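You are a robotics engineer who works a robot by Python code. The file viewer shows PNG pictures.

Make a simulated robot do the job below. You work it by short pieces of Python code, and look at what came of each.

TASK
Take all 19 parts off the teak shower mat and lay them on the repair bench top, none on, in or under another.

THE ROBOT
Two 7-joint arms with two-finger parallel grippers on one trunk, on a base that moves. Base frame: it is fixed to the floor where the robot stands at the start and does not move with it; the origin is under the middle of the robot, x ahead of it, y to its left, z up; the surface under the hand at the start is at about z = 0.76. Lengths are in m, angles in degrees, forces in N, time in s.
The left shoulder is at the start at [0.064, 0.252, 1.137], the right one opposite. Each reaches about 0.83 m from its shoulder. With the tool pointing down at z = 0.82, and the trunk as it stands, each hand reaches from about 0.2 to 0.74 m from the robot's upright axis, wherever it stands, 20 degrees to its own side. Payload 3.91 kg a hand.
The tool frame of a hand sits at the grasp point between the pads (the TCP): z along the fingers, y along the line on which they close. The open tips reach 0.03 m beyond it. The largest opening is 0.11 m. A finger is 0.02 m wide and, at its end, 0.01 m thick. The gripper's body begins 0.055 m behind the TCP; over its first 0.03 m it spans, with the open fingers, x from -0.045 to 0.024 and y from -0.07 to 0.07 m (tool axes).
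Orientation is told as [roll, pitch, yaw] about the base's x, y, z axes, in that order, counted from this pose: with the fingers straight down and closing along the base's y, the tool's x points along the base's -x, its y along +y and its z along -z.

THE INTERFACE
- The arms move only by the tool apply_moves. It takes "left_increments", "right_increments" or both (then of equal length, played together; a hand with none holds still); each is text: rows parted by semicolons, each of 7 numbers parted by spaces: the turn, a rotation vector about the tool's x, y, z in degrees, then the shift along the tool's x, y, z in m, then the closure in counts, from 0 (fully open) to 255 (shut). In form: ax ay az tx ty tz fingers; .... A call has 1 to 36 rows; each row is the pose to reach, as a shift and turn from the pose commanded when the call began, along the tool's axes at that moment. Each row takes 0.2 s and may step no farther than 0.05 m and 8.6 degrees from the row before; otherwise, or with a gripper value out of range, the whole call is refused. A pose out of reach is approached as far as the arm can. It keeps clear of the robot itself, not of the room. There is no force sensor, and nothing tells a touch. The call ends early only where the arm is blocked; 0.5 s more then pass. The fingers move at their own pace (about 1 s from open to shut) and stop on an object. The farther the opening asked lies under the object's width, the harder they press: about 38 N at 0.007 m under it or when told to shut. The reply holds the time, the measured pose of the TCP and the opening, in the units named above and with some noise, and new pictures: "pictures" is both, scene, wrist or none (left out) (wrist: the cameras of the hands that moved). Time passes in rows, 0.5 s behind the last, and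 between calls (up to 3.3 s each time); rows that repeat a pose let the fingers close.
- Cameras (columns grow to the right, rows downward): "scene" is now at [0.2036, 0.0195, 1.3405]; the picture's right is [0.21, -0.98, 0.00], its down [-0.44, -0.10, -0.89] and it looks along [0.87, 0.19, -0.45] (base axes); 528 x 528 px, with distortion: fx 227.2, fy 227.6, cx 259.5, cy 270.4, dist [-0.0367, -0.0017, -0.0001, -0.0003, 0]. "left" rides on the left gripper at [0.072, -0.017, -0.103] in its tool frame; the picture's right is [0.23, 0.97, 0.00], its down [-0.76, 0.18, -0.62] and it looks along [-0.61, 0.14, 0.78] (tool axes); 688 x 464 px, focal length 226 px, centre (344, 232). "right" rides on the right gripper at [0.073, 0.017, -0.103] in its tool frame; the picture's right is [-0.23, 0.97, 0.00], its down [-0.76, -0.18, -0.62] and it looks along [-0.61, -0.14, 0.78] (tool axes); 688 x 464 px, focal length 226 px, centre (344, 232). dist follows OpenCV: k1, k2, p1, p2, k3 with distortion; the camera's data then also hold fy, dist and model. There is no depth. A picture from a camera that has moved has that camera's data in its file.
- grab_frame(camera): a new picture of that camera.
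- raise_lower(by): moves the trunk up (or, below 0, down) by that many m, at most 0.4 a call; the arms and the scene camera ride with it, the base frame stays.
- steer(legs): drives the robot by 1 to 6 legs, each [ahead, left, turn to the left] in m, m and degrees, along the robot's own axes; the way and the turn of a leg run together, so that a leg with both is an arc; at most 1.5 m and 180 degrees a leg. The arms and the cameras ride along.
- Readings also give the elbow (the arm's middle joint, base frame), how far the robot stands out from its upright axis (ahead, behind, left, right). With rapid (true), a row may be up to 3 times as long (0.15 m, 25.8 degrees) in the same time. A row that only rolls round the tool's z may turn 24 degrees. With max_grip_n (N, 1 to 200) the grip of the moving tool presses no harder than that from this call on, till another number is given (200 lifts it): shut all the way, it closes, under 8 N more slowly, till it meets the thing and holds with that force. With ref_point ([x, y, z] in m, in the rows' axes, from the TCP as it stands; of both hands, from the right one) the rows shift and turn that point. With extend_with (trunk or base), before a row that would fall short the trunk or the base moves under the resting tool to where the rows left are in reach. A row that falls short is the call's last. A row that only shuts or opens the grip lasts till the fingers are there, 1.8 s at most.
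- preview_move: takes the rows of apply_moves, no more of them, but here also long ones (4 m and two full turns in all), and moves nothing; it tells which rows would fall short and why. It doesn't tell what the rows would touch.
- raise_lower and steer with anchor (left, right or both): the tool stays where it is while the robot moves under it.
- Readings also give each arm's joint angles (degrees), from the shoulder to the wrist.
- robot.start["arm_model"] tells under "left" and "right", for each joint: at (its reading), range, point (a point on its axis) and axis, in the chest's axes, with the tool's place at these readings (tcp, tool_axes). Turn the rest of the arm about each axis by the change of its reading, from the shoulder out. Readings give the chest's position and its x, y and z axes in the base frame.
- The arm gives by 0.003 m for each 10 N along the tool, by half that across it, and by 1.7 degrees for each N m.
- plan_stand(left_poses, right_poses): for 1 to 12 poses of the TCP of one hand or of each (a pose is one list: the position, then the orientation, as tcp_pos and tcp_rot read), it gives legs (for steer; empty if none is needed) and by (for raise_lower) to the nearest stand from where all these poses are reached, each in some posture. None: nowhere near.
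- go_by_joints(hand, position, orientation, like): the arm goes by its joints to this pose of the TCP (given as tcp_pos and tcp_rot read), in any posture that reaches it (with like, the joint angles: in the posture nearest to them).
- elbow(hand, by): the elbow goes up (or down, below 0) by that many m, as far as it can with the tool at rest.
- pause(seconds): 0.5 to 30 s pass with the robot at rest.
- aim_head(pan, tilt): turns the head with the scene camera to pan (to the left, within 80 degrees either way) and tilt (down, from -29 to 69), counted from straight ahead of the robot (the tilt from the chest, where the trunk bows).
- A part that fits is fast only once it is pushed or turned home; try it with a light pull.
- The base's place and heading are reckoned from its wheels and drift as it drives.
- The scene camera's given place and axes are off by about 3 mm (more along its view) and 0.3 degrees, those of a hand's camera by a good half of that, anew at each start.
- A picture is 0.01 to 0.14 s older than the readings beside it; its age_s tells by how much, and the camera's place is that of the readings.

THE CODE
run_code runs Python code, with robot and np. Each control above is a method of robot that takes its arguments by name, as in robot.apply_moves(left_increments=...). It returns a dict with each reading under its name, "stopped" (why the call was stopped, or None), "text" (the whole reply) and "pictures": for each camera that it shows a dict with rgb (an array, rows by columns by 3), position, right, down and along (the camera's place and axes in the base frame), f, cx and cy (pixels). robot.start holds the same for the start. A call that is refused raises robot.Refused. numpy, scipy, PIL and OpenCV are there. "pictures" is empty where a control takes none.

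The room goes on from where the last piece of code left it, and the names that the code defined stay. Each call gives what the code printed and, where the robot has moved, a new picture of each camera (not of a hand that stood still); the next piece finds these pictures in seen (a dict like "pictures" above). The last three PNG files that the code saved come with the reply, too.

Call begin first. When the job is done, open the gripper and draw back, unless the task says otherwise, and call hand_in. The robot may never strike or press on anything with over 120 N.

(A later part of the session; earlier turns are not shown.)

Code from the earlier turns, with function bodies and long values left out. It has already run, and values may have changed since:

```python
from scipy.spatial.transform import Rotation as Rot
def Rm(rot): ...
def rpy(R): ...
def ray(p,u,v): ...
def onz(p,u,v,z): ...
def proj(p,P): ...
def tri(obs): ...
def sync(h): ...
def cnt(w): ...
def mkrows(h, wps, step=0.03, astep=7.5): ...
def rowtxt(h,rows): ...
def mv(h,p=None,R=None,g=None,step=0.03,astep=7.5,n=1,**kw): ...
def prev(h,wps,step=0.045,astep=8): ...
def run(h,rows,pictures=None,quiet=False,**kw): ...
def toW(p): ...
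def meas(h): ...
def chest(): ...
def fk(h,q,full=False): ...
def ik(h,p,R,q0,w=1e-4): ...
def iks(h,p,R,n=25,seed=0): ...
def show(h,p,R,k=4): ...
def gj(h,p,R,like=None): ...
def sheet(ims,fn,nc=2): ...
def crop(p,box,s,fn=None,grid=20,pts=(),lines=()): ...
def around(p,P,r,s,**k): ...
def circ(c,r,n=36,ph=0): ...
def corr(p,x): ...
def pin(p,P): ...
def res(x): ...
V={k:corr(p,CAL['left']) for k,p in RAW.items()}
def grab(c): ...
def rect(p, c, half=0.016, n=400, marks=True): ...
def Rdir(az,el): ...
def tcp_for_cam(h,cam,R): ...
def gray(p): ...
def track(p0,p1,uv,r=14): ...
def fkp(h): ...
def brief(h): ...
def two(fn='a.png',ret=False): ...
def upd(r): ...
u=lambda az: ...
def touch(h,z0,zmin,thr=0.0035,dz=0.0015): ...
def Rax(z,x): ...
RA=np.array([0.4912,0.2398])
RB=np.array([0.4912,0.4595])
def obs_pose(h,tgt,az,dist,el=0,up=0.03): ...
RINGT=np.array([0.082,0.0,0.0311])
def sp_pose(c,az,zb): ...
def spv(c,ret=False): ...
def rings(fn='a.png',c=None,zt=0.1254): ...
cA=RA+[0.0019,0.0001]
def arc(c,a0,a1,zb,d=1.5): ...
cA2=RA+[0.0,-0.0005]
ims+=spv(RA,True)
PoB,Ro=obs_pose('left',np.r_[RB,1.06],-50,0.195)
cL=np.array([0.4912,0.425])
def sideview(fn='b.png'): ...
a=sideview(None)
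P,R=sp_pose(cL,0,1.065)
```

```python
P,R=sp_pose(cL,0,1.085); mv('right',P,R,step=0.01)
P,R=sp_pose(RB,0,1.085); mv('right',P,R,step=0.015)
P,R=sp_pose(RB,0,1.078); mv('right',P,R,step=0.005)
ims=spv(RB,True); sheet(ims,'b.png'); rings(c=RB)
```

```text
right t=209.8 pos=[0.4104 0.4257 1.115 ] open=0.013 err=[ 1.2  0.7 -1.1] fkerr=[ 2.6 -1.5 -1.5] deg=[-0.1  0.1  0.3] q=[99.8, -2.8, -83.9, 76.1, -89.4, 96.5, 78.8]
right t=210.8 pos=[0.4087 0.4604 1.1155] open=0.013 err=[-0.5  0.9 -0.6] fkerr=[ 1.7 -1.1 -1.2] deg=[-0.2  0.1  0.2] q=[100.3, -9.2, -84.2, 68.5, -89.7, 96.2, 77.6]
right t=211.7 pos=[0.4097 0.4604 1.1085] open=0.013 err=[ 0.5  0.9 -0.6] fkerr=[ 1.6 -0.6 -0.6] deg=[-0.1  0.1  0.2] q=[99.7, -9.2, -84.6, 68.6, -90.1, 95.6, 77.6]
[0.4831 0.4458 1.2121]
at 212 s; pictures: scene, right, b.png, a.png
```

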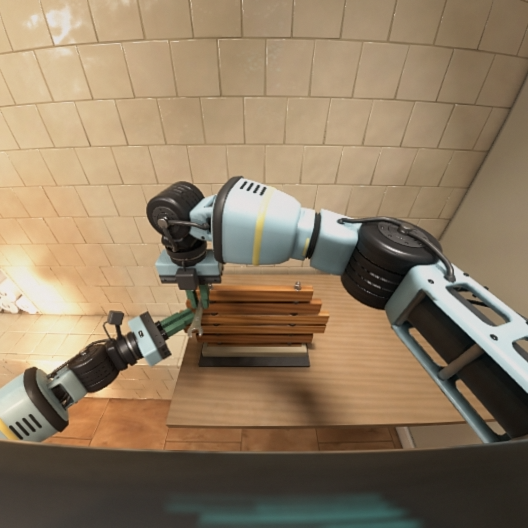

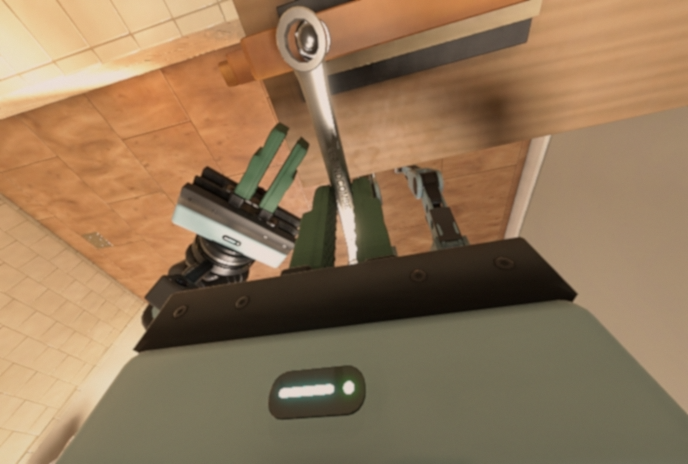

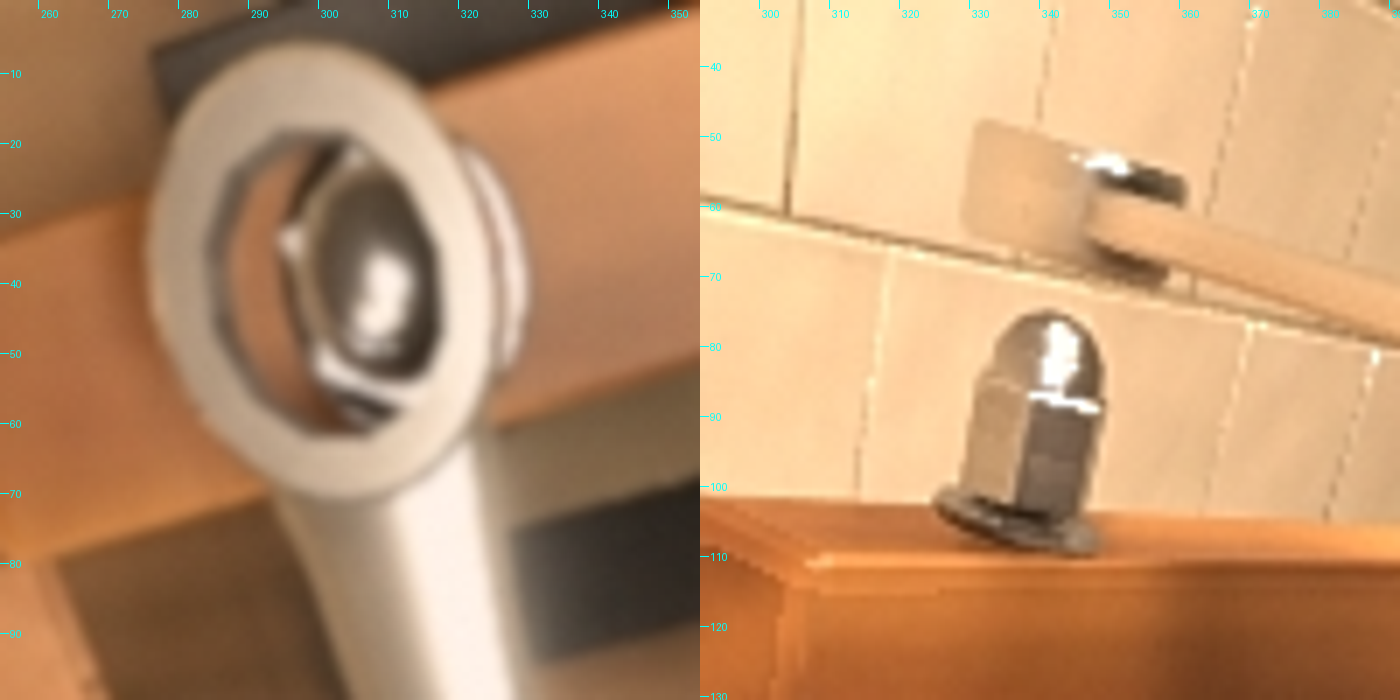

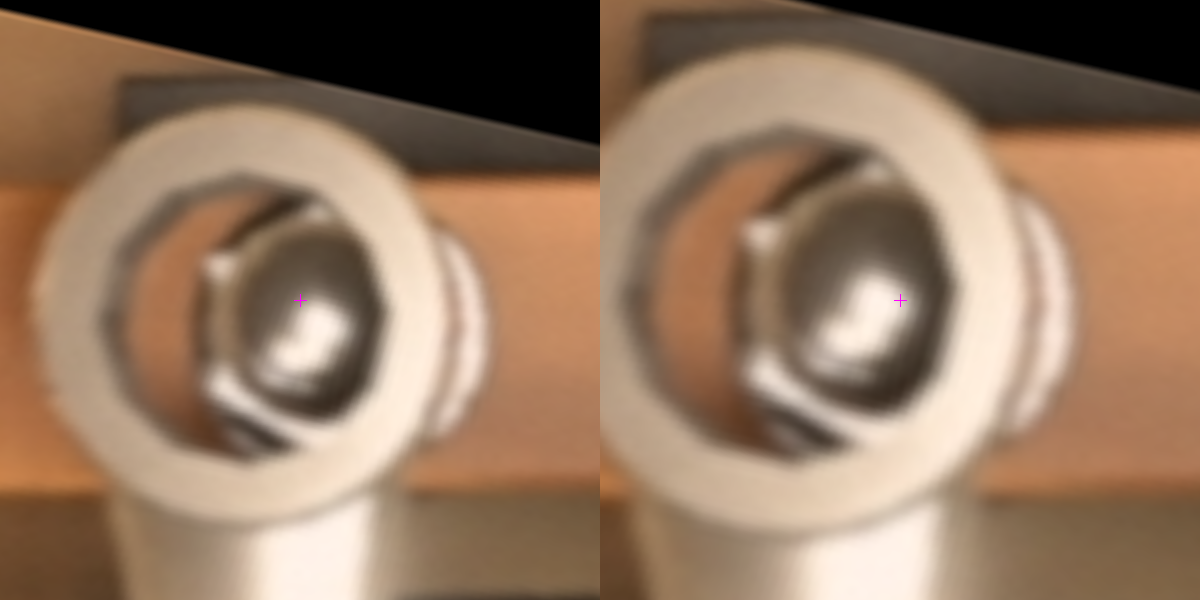

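```python
cB=RB+[0.0009,-0.0016]
P,R=sp_pose(cB,-1,1.0678); mv('right',P,R,step=0.003)
ims=spv(RB,True); sheet(ims,'b.png'); rings(c=RB)
```

```text
right t=212.8 pos=[0.4099 0.4616 1.0976] open=0.013 err=[-0.2  2.2 -1.3] fkerr=[ 1.  -0.4 -0.8] deg=[-0.2  0.2  0.2] q=[98.8, -9.1, -85.3, 68.8, -90.7, 94.7, 78.7]
[0.4818 0.4433 1.2014]
at 213 s; pictures: scene, right, b.png, a.png
```

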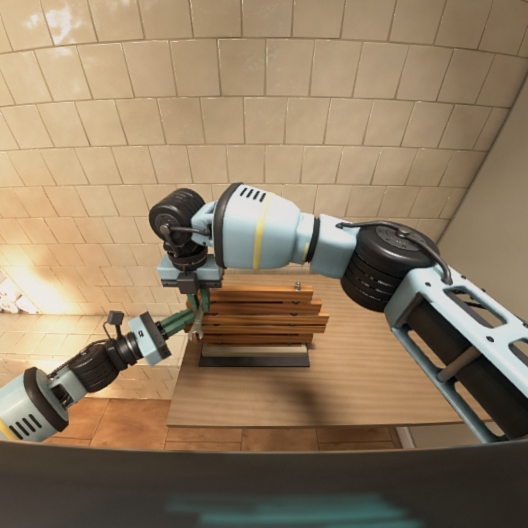

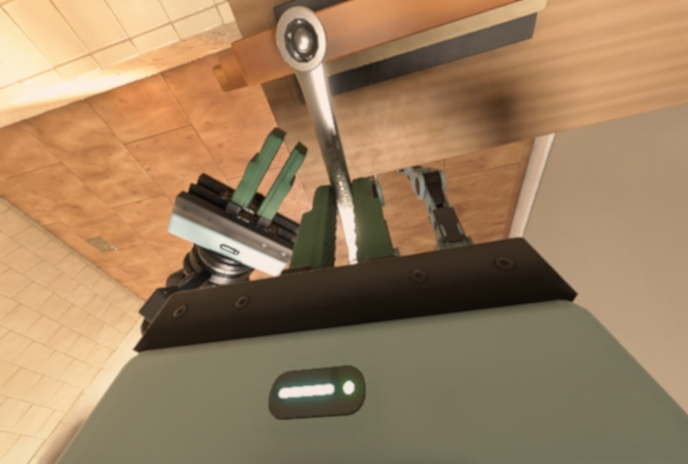

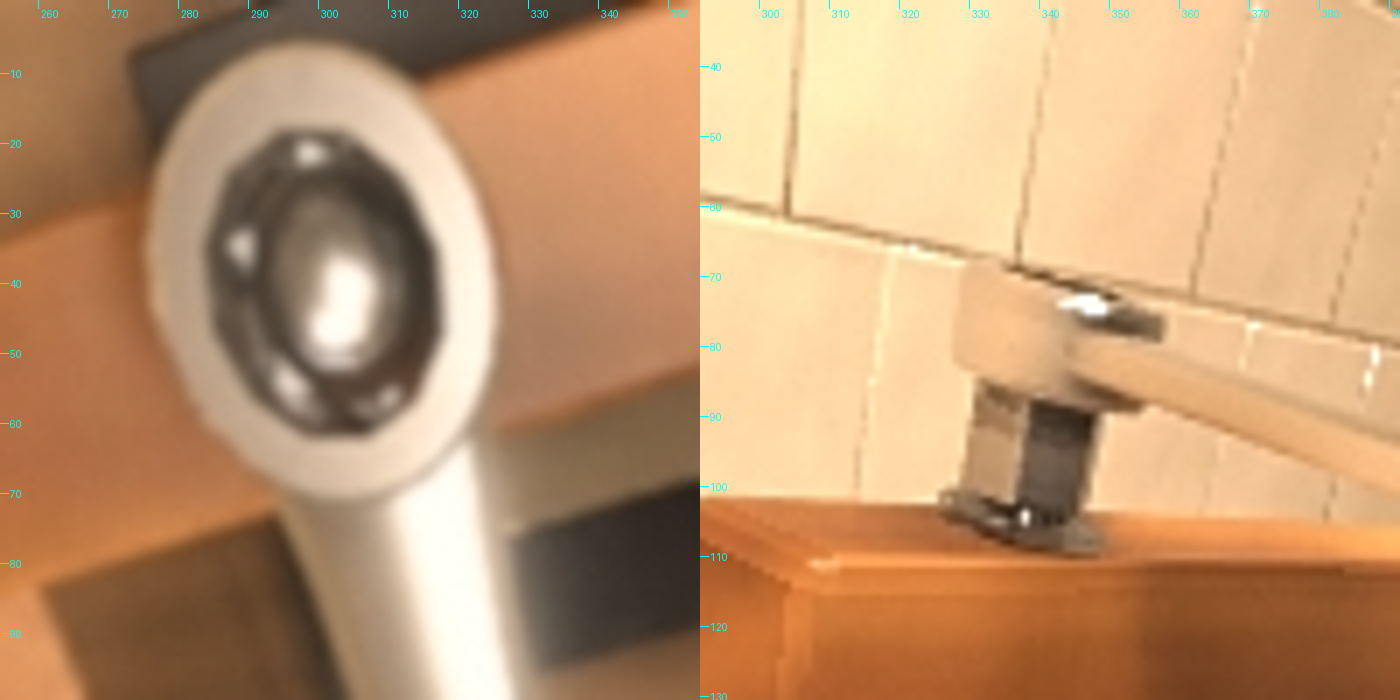

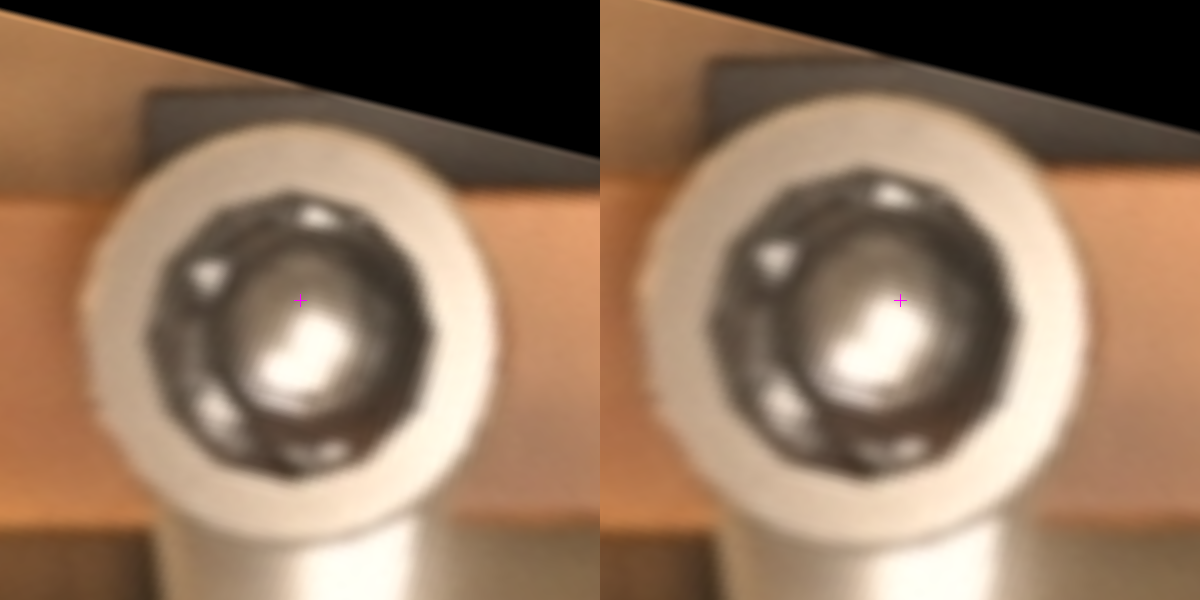

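```python
cB=RB+[0.0018,-0.0016]
P,R=sp_pose(cB,-1,1.0672); mv('right',P,R,n=2)
P,R=sp_pose(cB,-1,1.063); mv('right',P,R,step=0.0012)
ims=spv(RB,True); sheet(ims,'b.png'); rings(c=RB)
```

```text
right t=213.4 pos=[0.4103 0.4599 1.0976] open=0.013 err=[-0.8  0.6 -0.7] fkerr=[ 1.4 -1.8 -0.1] deg=[-0.2  0.2  0.3] q=[98.8, -8.9, -85.3, 68.8, -90.7, 94.7, 78.5]
right t=214.7 pos=[0.4107 0.4604 1.0949] open=0.013 err=[-0.3  1.1  0.8] fkerr=[ 1.2 -1.3 -0.4] deg=[0.  0.1 0. ] q=[98.4, -8.8, -85.6, 69.1, -91.1, 94.2, 78.8]
[0.4831 0.4435 1.1981]
at 215 s; pictures: scene, right, left, b.png, a.png
```

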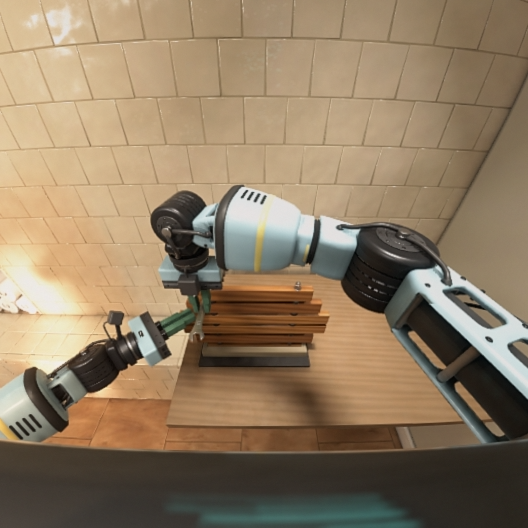

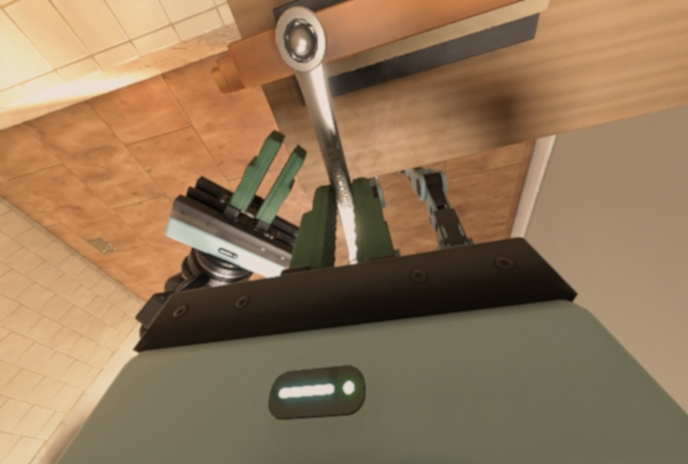

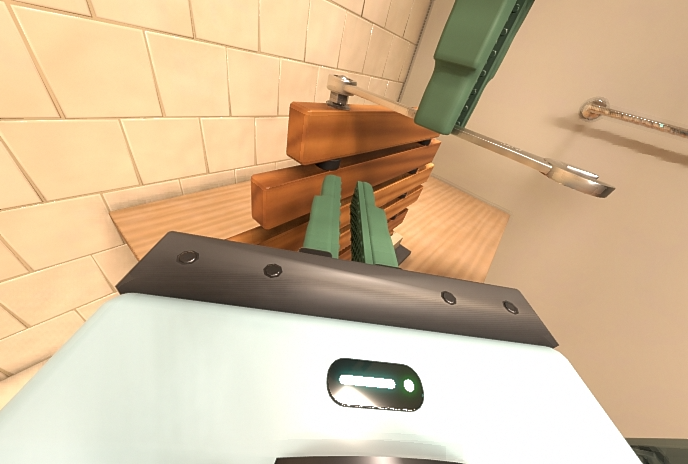

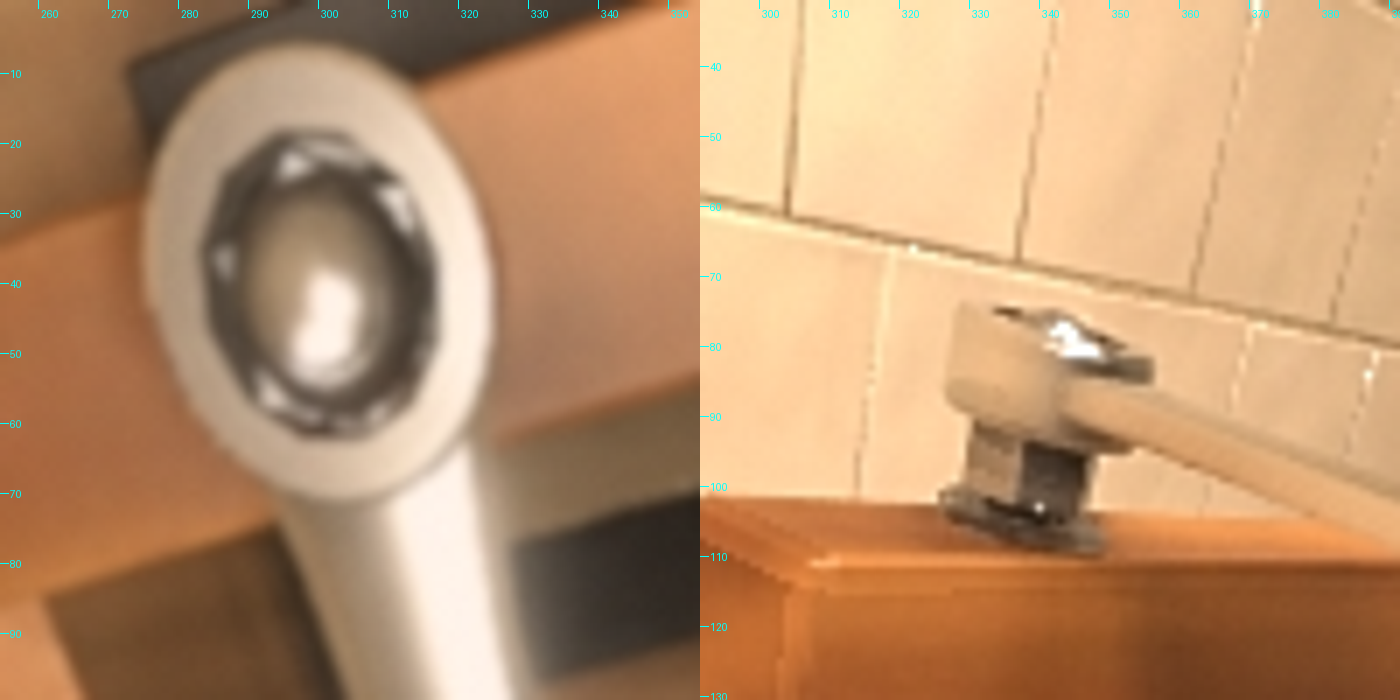

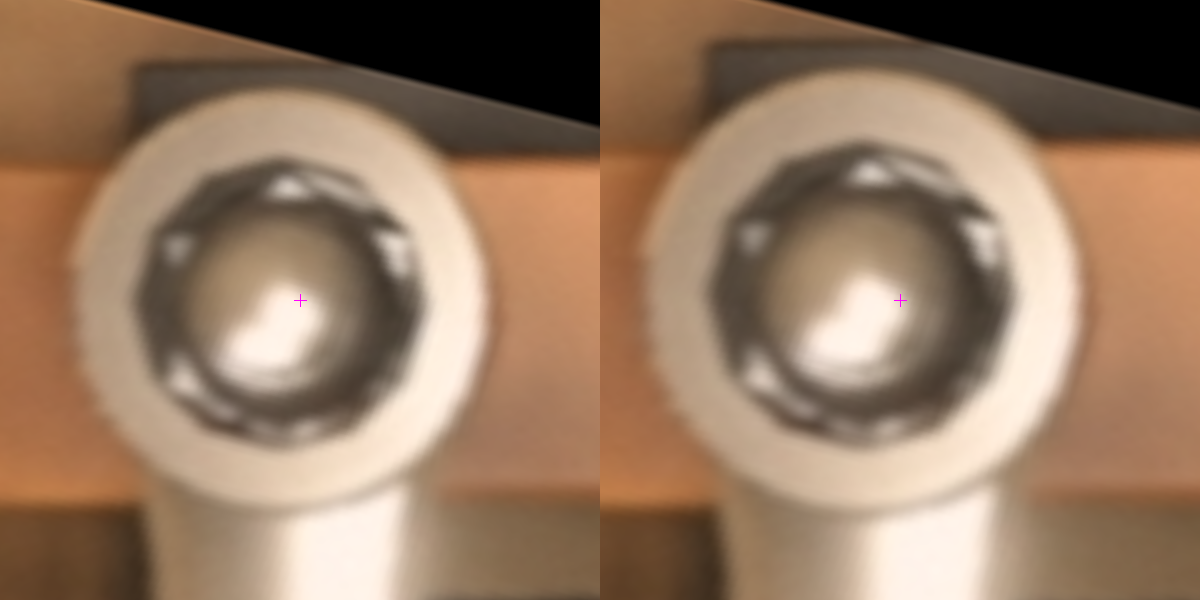

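```python
P,R=sp_pose(cB,-1,1.0575); mv('right',P,R,step=0.002)
def arc2(c0,c1,a0,a1,zb,d=3):
    n=int(np.ceil(abs(a1-a0)/d)); return [(*sp_pose(c0+(c1-c0)*i/n,a0+(a1-a0)*i/n,zb),255) for i in range(1,n+1)]
cB1=RB+[0.0008,-0.0008]; cB2=RB+[0.0,-0.0003]
print(prev('right',arc2(cB,cB2,-1,120,1.0575,6)))
run('right',arc(cB,-1,8,1.0575)); ims=spv(RB,True)
run('right',arc2(cB,cB1,8,45,1.0575,2.5)); ims+=spv(RB,True)
sheet(ims,'b.png')
```

```text
right t=215.7 pos=[0.4109 0.4596 1.0886] open=0.013 err=[-0.1  0.3 -0. ] fkerr=[ 0.8 -1.4 -0.7] deg=[-0.1  0.1  0. ] q=[97.9, -8.8, -86.0, 69.2, -91.4, 93.8, 79.0]
every row is in reach
right t=217.2 pos=[0.4119 0.449  1.0893] open=0.013 err=[0.1 2.5 0.7] fkerr=[0.7 2.5 0.4] deg=[ 0.2  0.4 -0.6] q=[97.8, -6.6, -85.8, 71.4, -90.9, 93.7, 70.6]
right t=220.6 pos=[0.4342 0.4023 1.0873] open=0.013 err=[ 0.2  1.6 -1.3] fkerr=[0.8 0.9 0. ] deg=[0.1 0.1 0.2] q=[97.9, 0.6, -86.1, 75.7, -90.9, 93.6, 29.8]
at 221 s; pictures: scene, right, b.png
```

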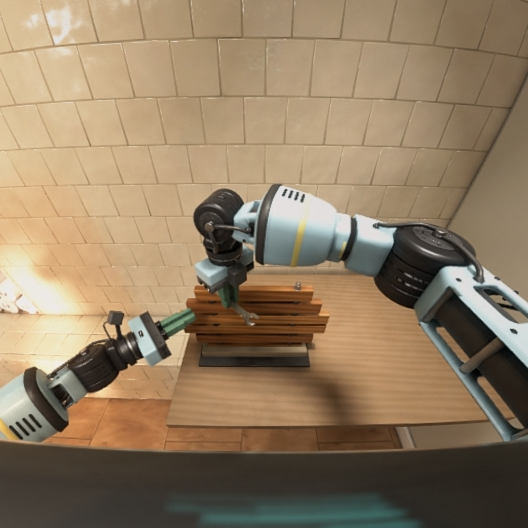

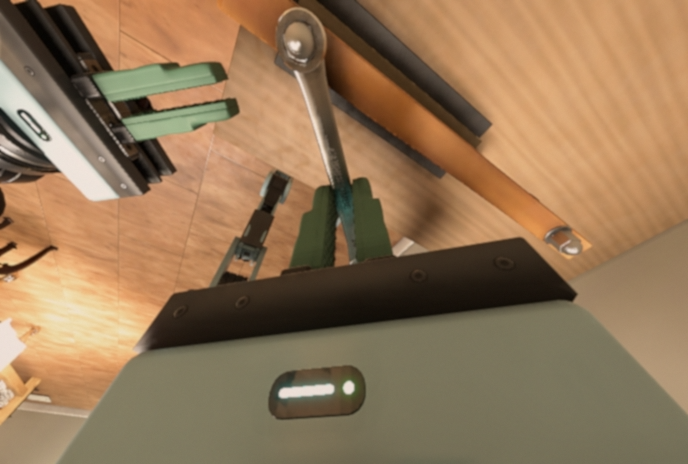

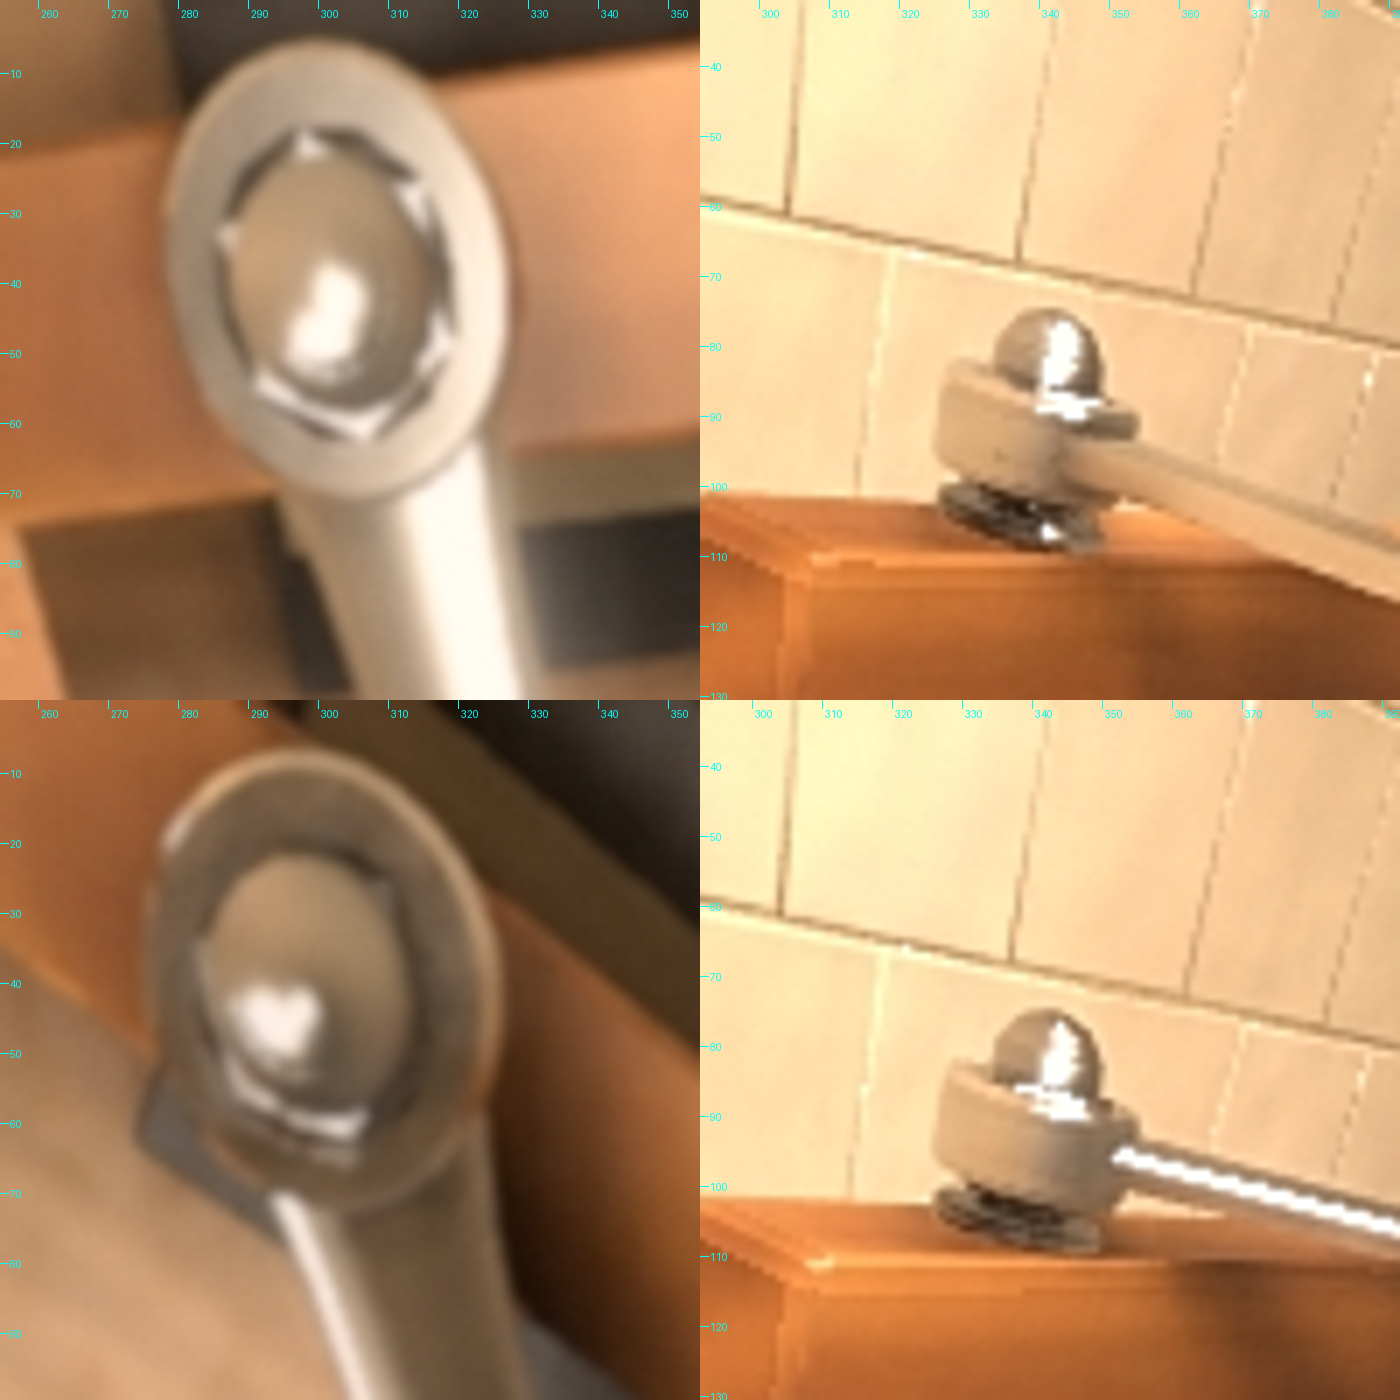

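```python
run('right',arc2(cB1,cB2,45,121,1.0582,3)); ims=spv(RB,True)
P,R=sp_pose(cB2,119.5,1.0582); mv('right',P,R,n=2)
P,R=sp_pose(cB2,119.5,1.072); mv('right',P,R,step=0.002)
P,R=sp_pose(cB2,119.5,1.095); mv('right',P,R,step=0.006); ims+=spv(RB,True)
sheet(ims,'b.png')
```

```text
right t=226.2 pos=[0.5337 0.3904 1.0886] open=0.013 err=[ 0.3  1.5 -0.7] fkerr=[0.6 1.  0.1] deg=[ 0.2  0.4 -0.2] q=[99.1, -9.6, -86.9, 41.0, -91.1, 92.8, -70.2]
right t=227.0 pos=[0.531  0.39   1.0898] open=0.013 err=[-0.6  2.1  0.5] fkerr=[1.1 0.8 0.6] deg=[ 0.3 -0.2 -0.2] q=[99.1, -8.5, -86.9, 43.3, -91.3, 92.4, -67.6]
right t=228.9 pos=[0.5318 0.3877 1.0989] open=0.0131 err=[ 0.2 -0.1 -4.2] fkerr=[-0.9  0.2 -3. ] deg=[0.  0.1 0.2] q=[100.0, -8.7, -86.5, 43.0, -90.7, 93.6, -68.1]
right t=230.1 pos=[0.5311 0.3865 1.1212] open=0.013 err=[-0.5 -1.3 -4.9] fkerr=[-0.5 -1.1 -3.7] deg=[0.1 0.3 0.5] q=[102.0, -9.2, -85.6, 41.6, -89.8, 95.7, -68.9]
at 230 s; pictures: scene, right, left, b.png
```

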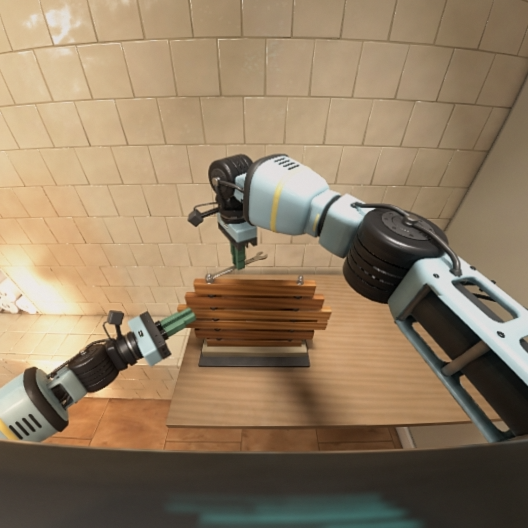

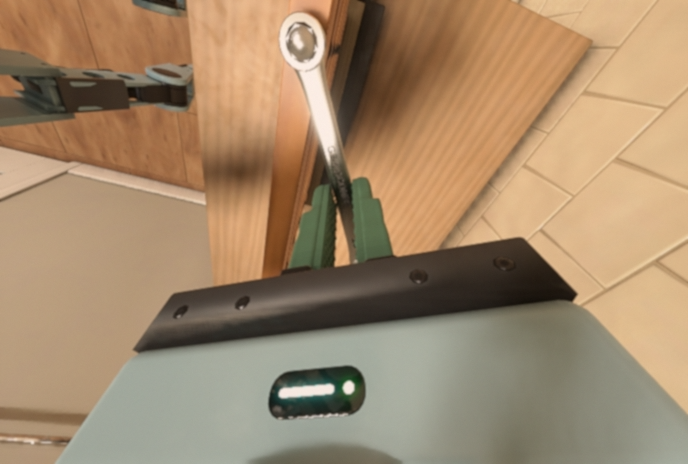

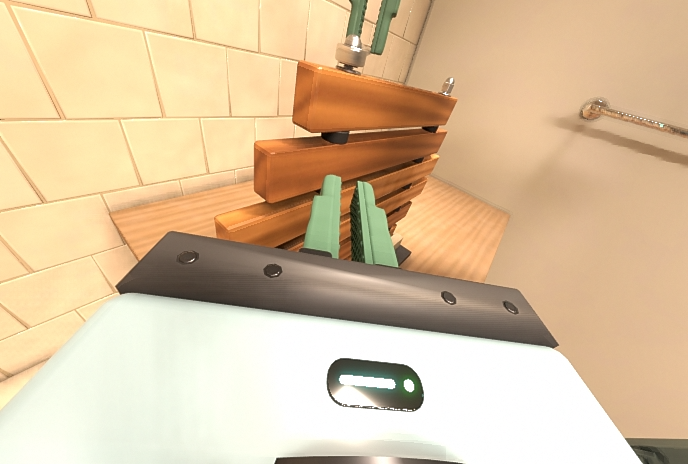

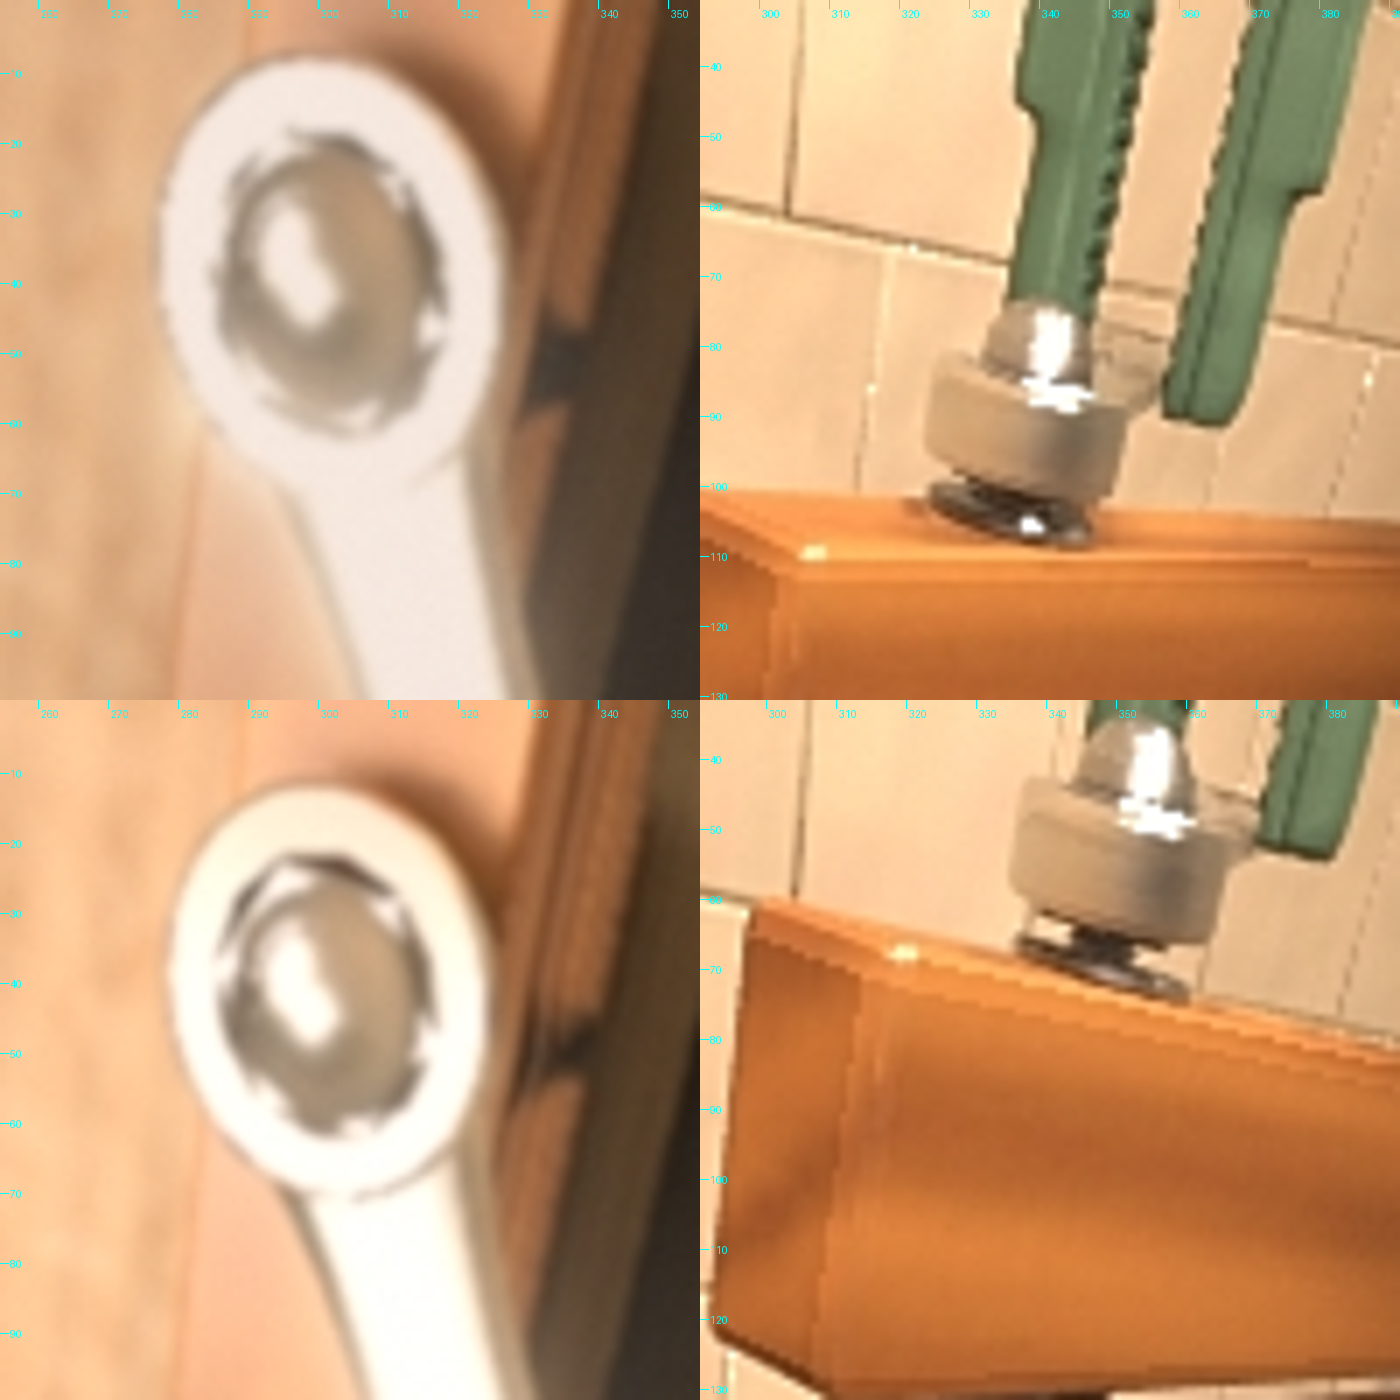

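```python
s0=grab('scene')
P,R=sp_pose(cB2,119.5,1.075); mv('right',P,R,step=0.002)
s1=grab('scene')
P,R=sp_pose(cB2,119.5,1.064); mv('right',P,R,step=0.0015)
s2=grab('scene')
sheet([crop(s,(165,240,345,380),4) for s in(s0,s1,s2)],'a.png')
sheet(spv(RB,True),'b.png')
```

```text
right t=232.3 pos=[0.5321 0.3881 1.1033] open=0.013 err=[ 0.5  0.2 -2.8] fkerr=[ 0.3 -1.8 -2.5] deg=[-0.1  0.3  0.3] q=[100.3, -8.8, -86.4, 42.3, -90.5, 94.1, -68.5]
right t=234.3 pos=[0.5311 0.3897 1.0962] open=0.013 err=[-0.5  1.9  1.1] fkerr=[-0.5  1.6  1.1] deg=[ 0.4  0.  -0.2] q=[99.7, -8.7, -86.6, 42.9, -90.7, 93.1, -67.7]
at 234 s; pictures: scene, right, left, a.png, b.png
```

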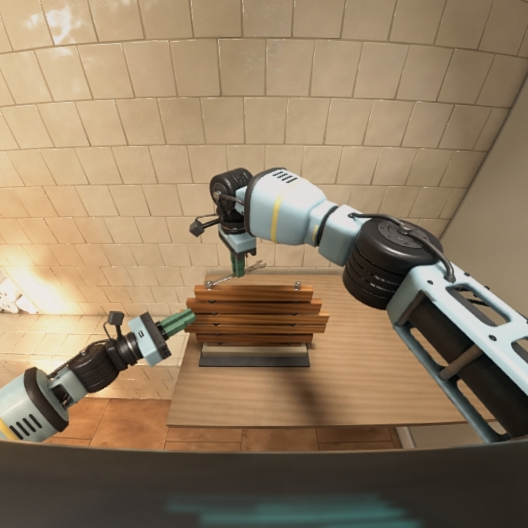

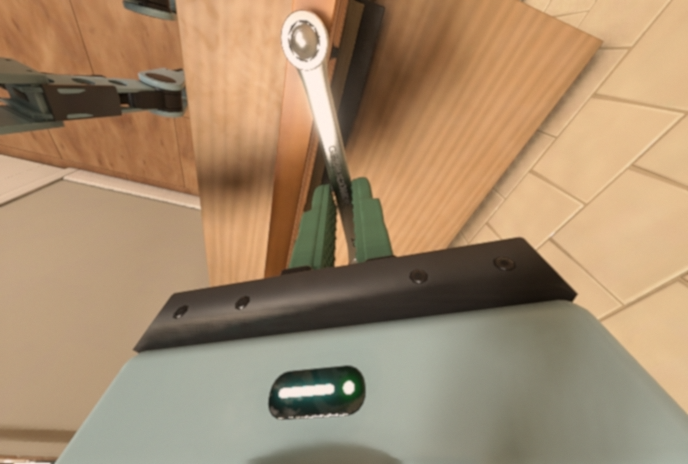

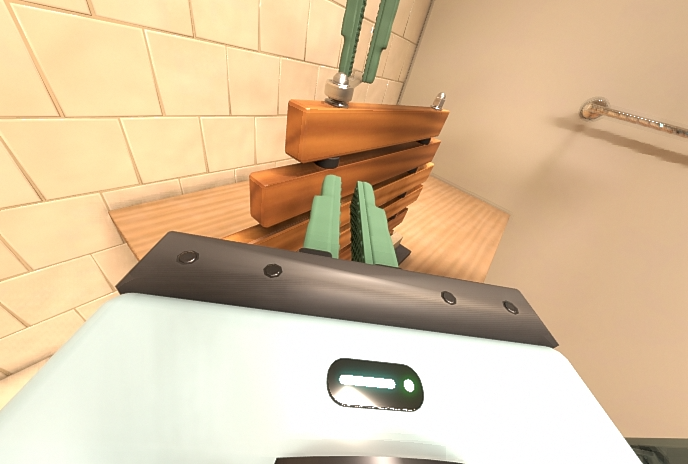

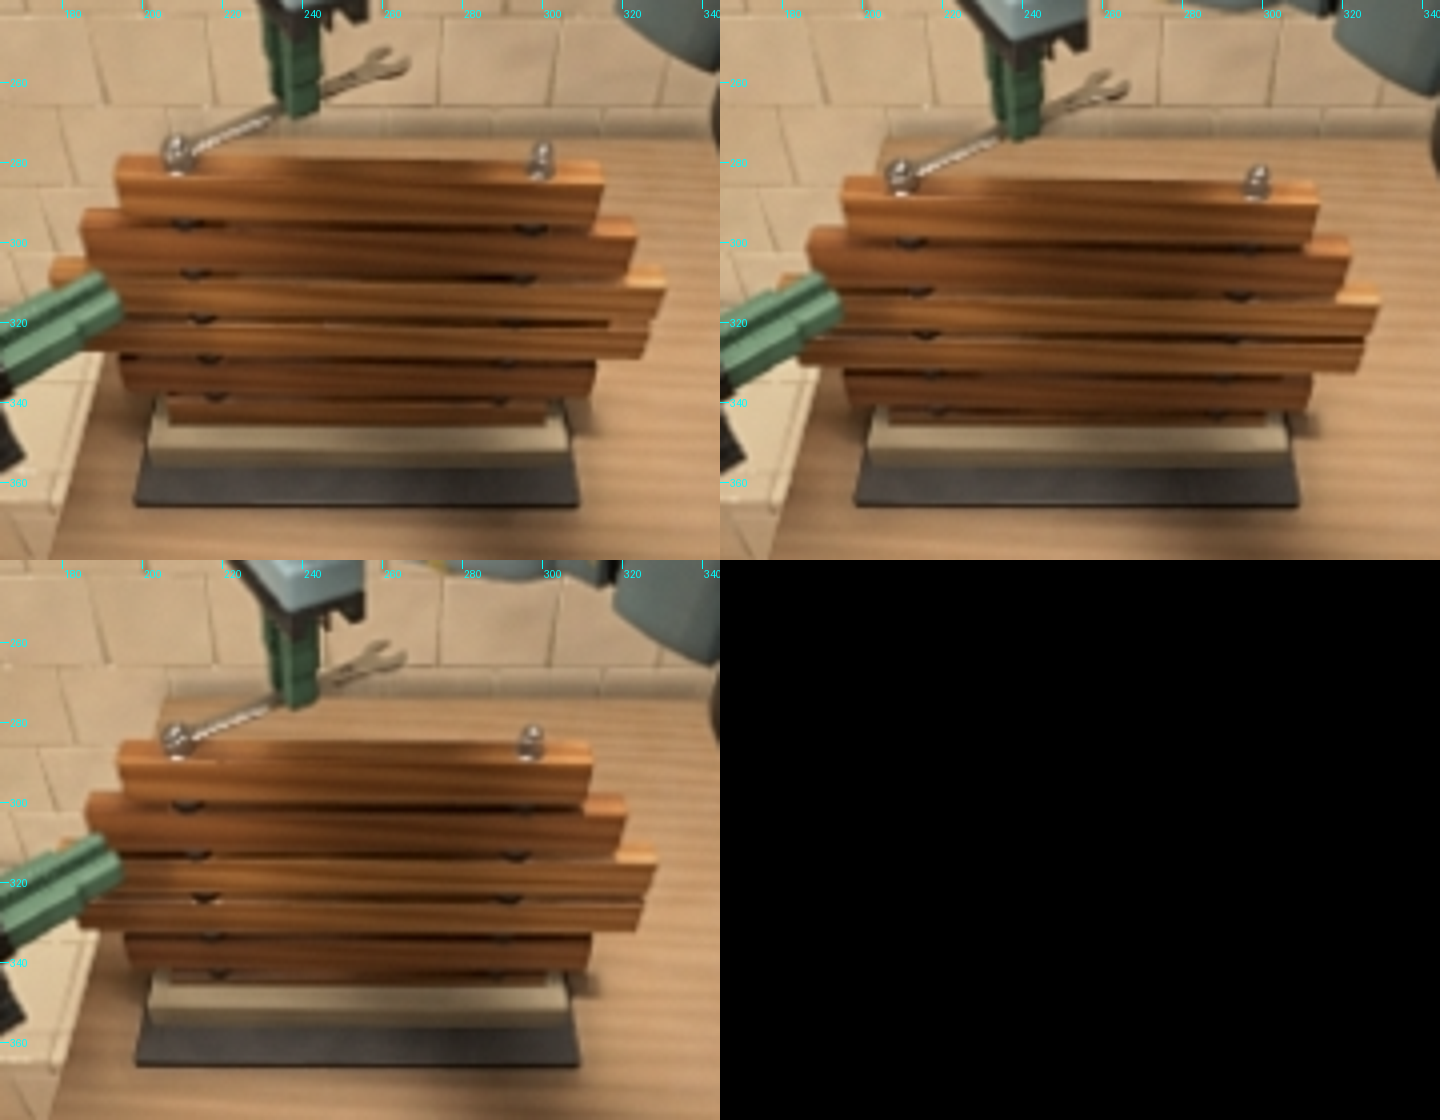

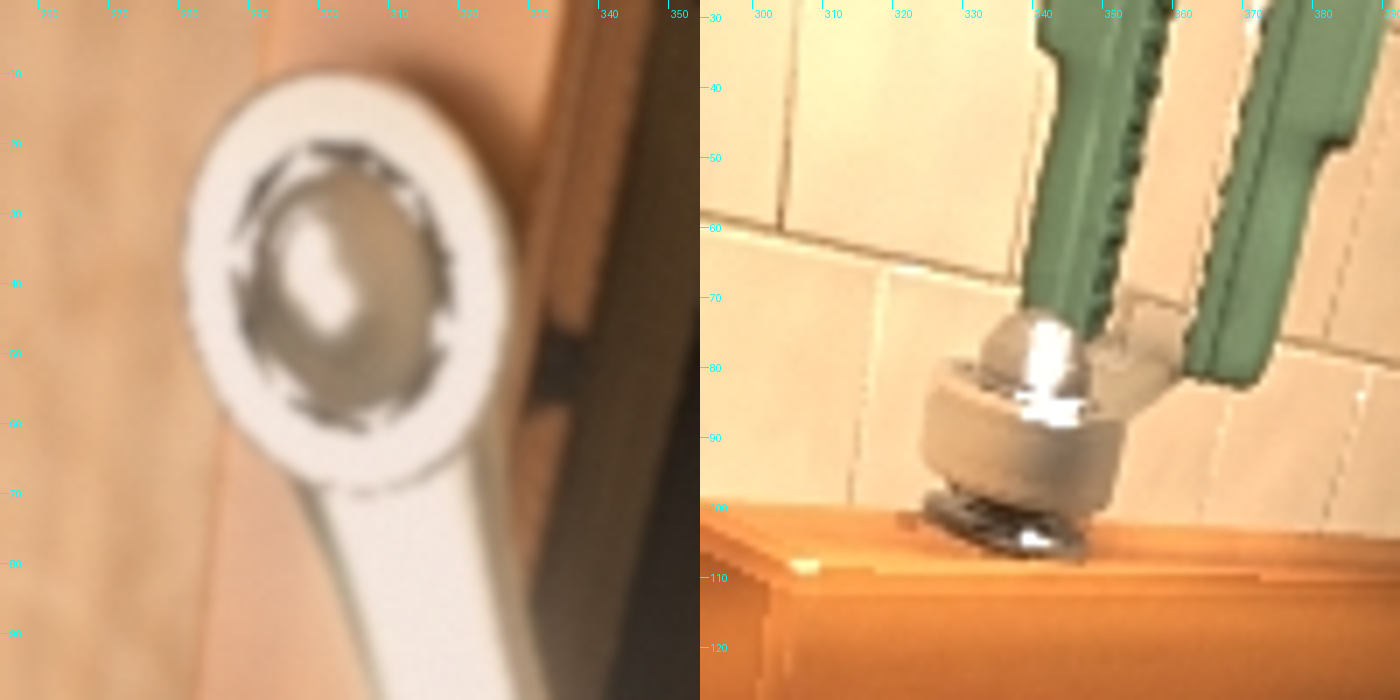

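```python
def sp_pose2(c,az,zb,pitch=0):
    # pitch>0: ring end up relative to the handle, about the ring
    R=Rm([0,0,az-180])@Rot.from_euler('y',pitch,degrees=True).as_matrix(); return np.r_[c,zb]-R@RINGT,R
print(sp_pose2(cB2,0,1.06,3)[0]-sp_pose2(cB2,0,1.06,0)[0])
cB3=RB+[-0.0012,-0.0006]
P,R=sp_pose(cB3,119.5,1.0545); mv('right',P,R,step=0.0015)
ims=spv(RB,True); sheet(ims,'b.png')
crop(grab('scene'),(165,240,345,380),5,'a.png')
```

```text
[-0.0015  0.     -0.0043]
right t=236.0 pos=[0.5298 0.3898 1.0861] open=0.013 err=[-0.6  2.3  0.5] fkerr=[ 0.2  1.  -0.6] deg=[ 0.3  0.2 -0.3] q=[98.7, -8.6, -87.1, 43.1, -91.1, 92.4, -67.6]
at 236 s; pictures: scene, right, left, b.png, a.png
```

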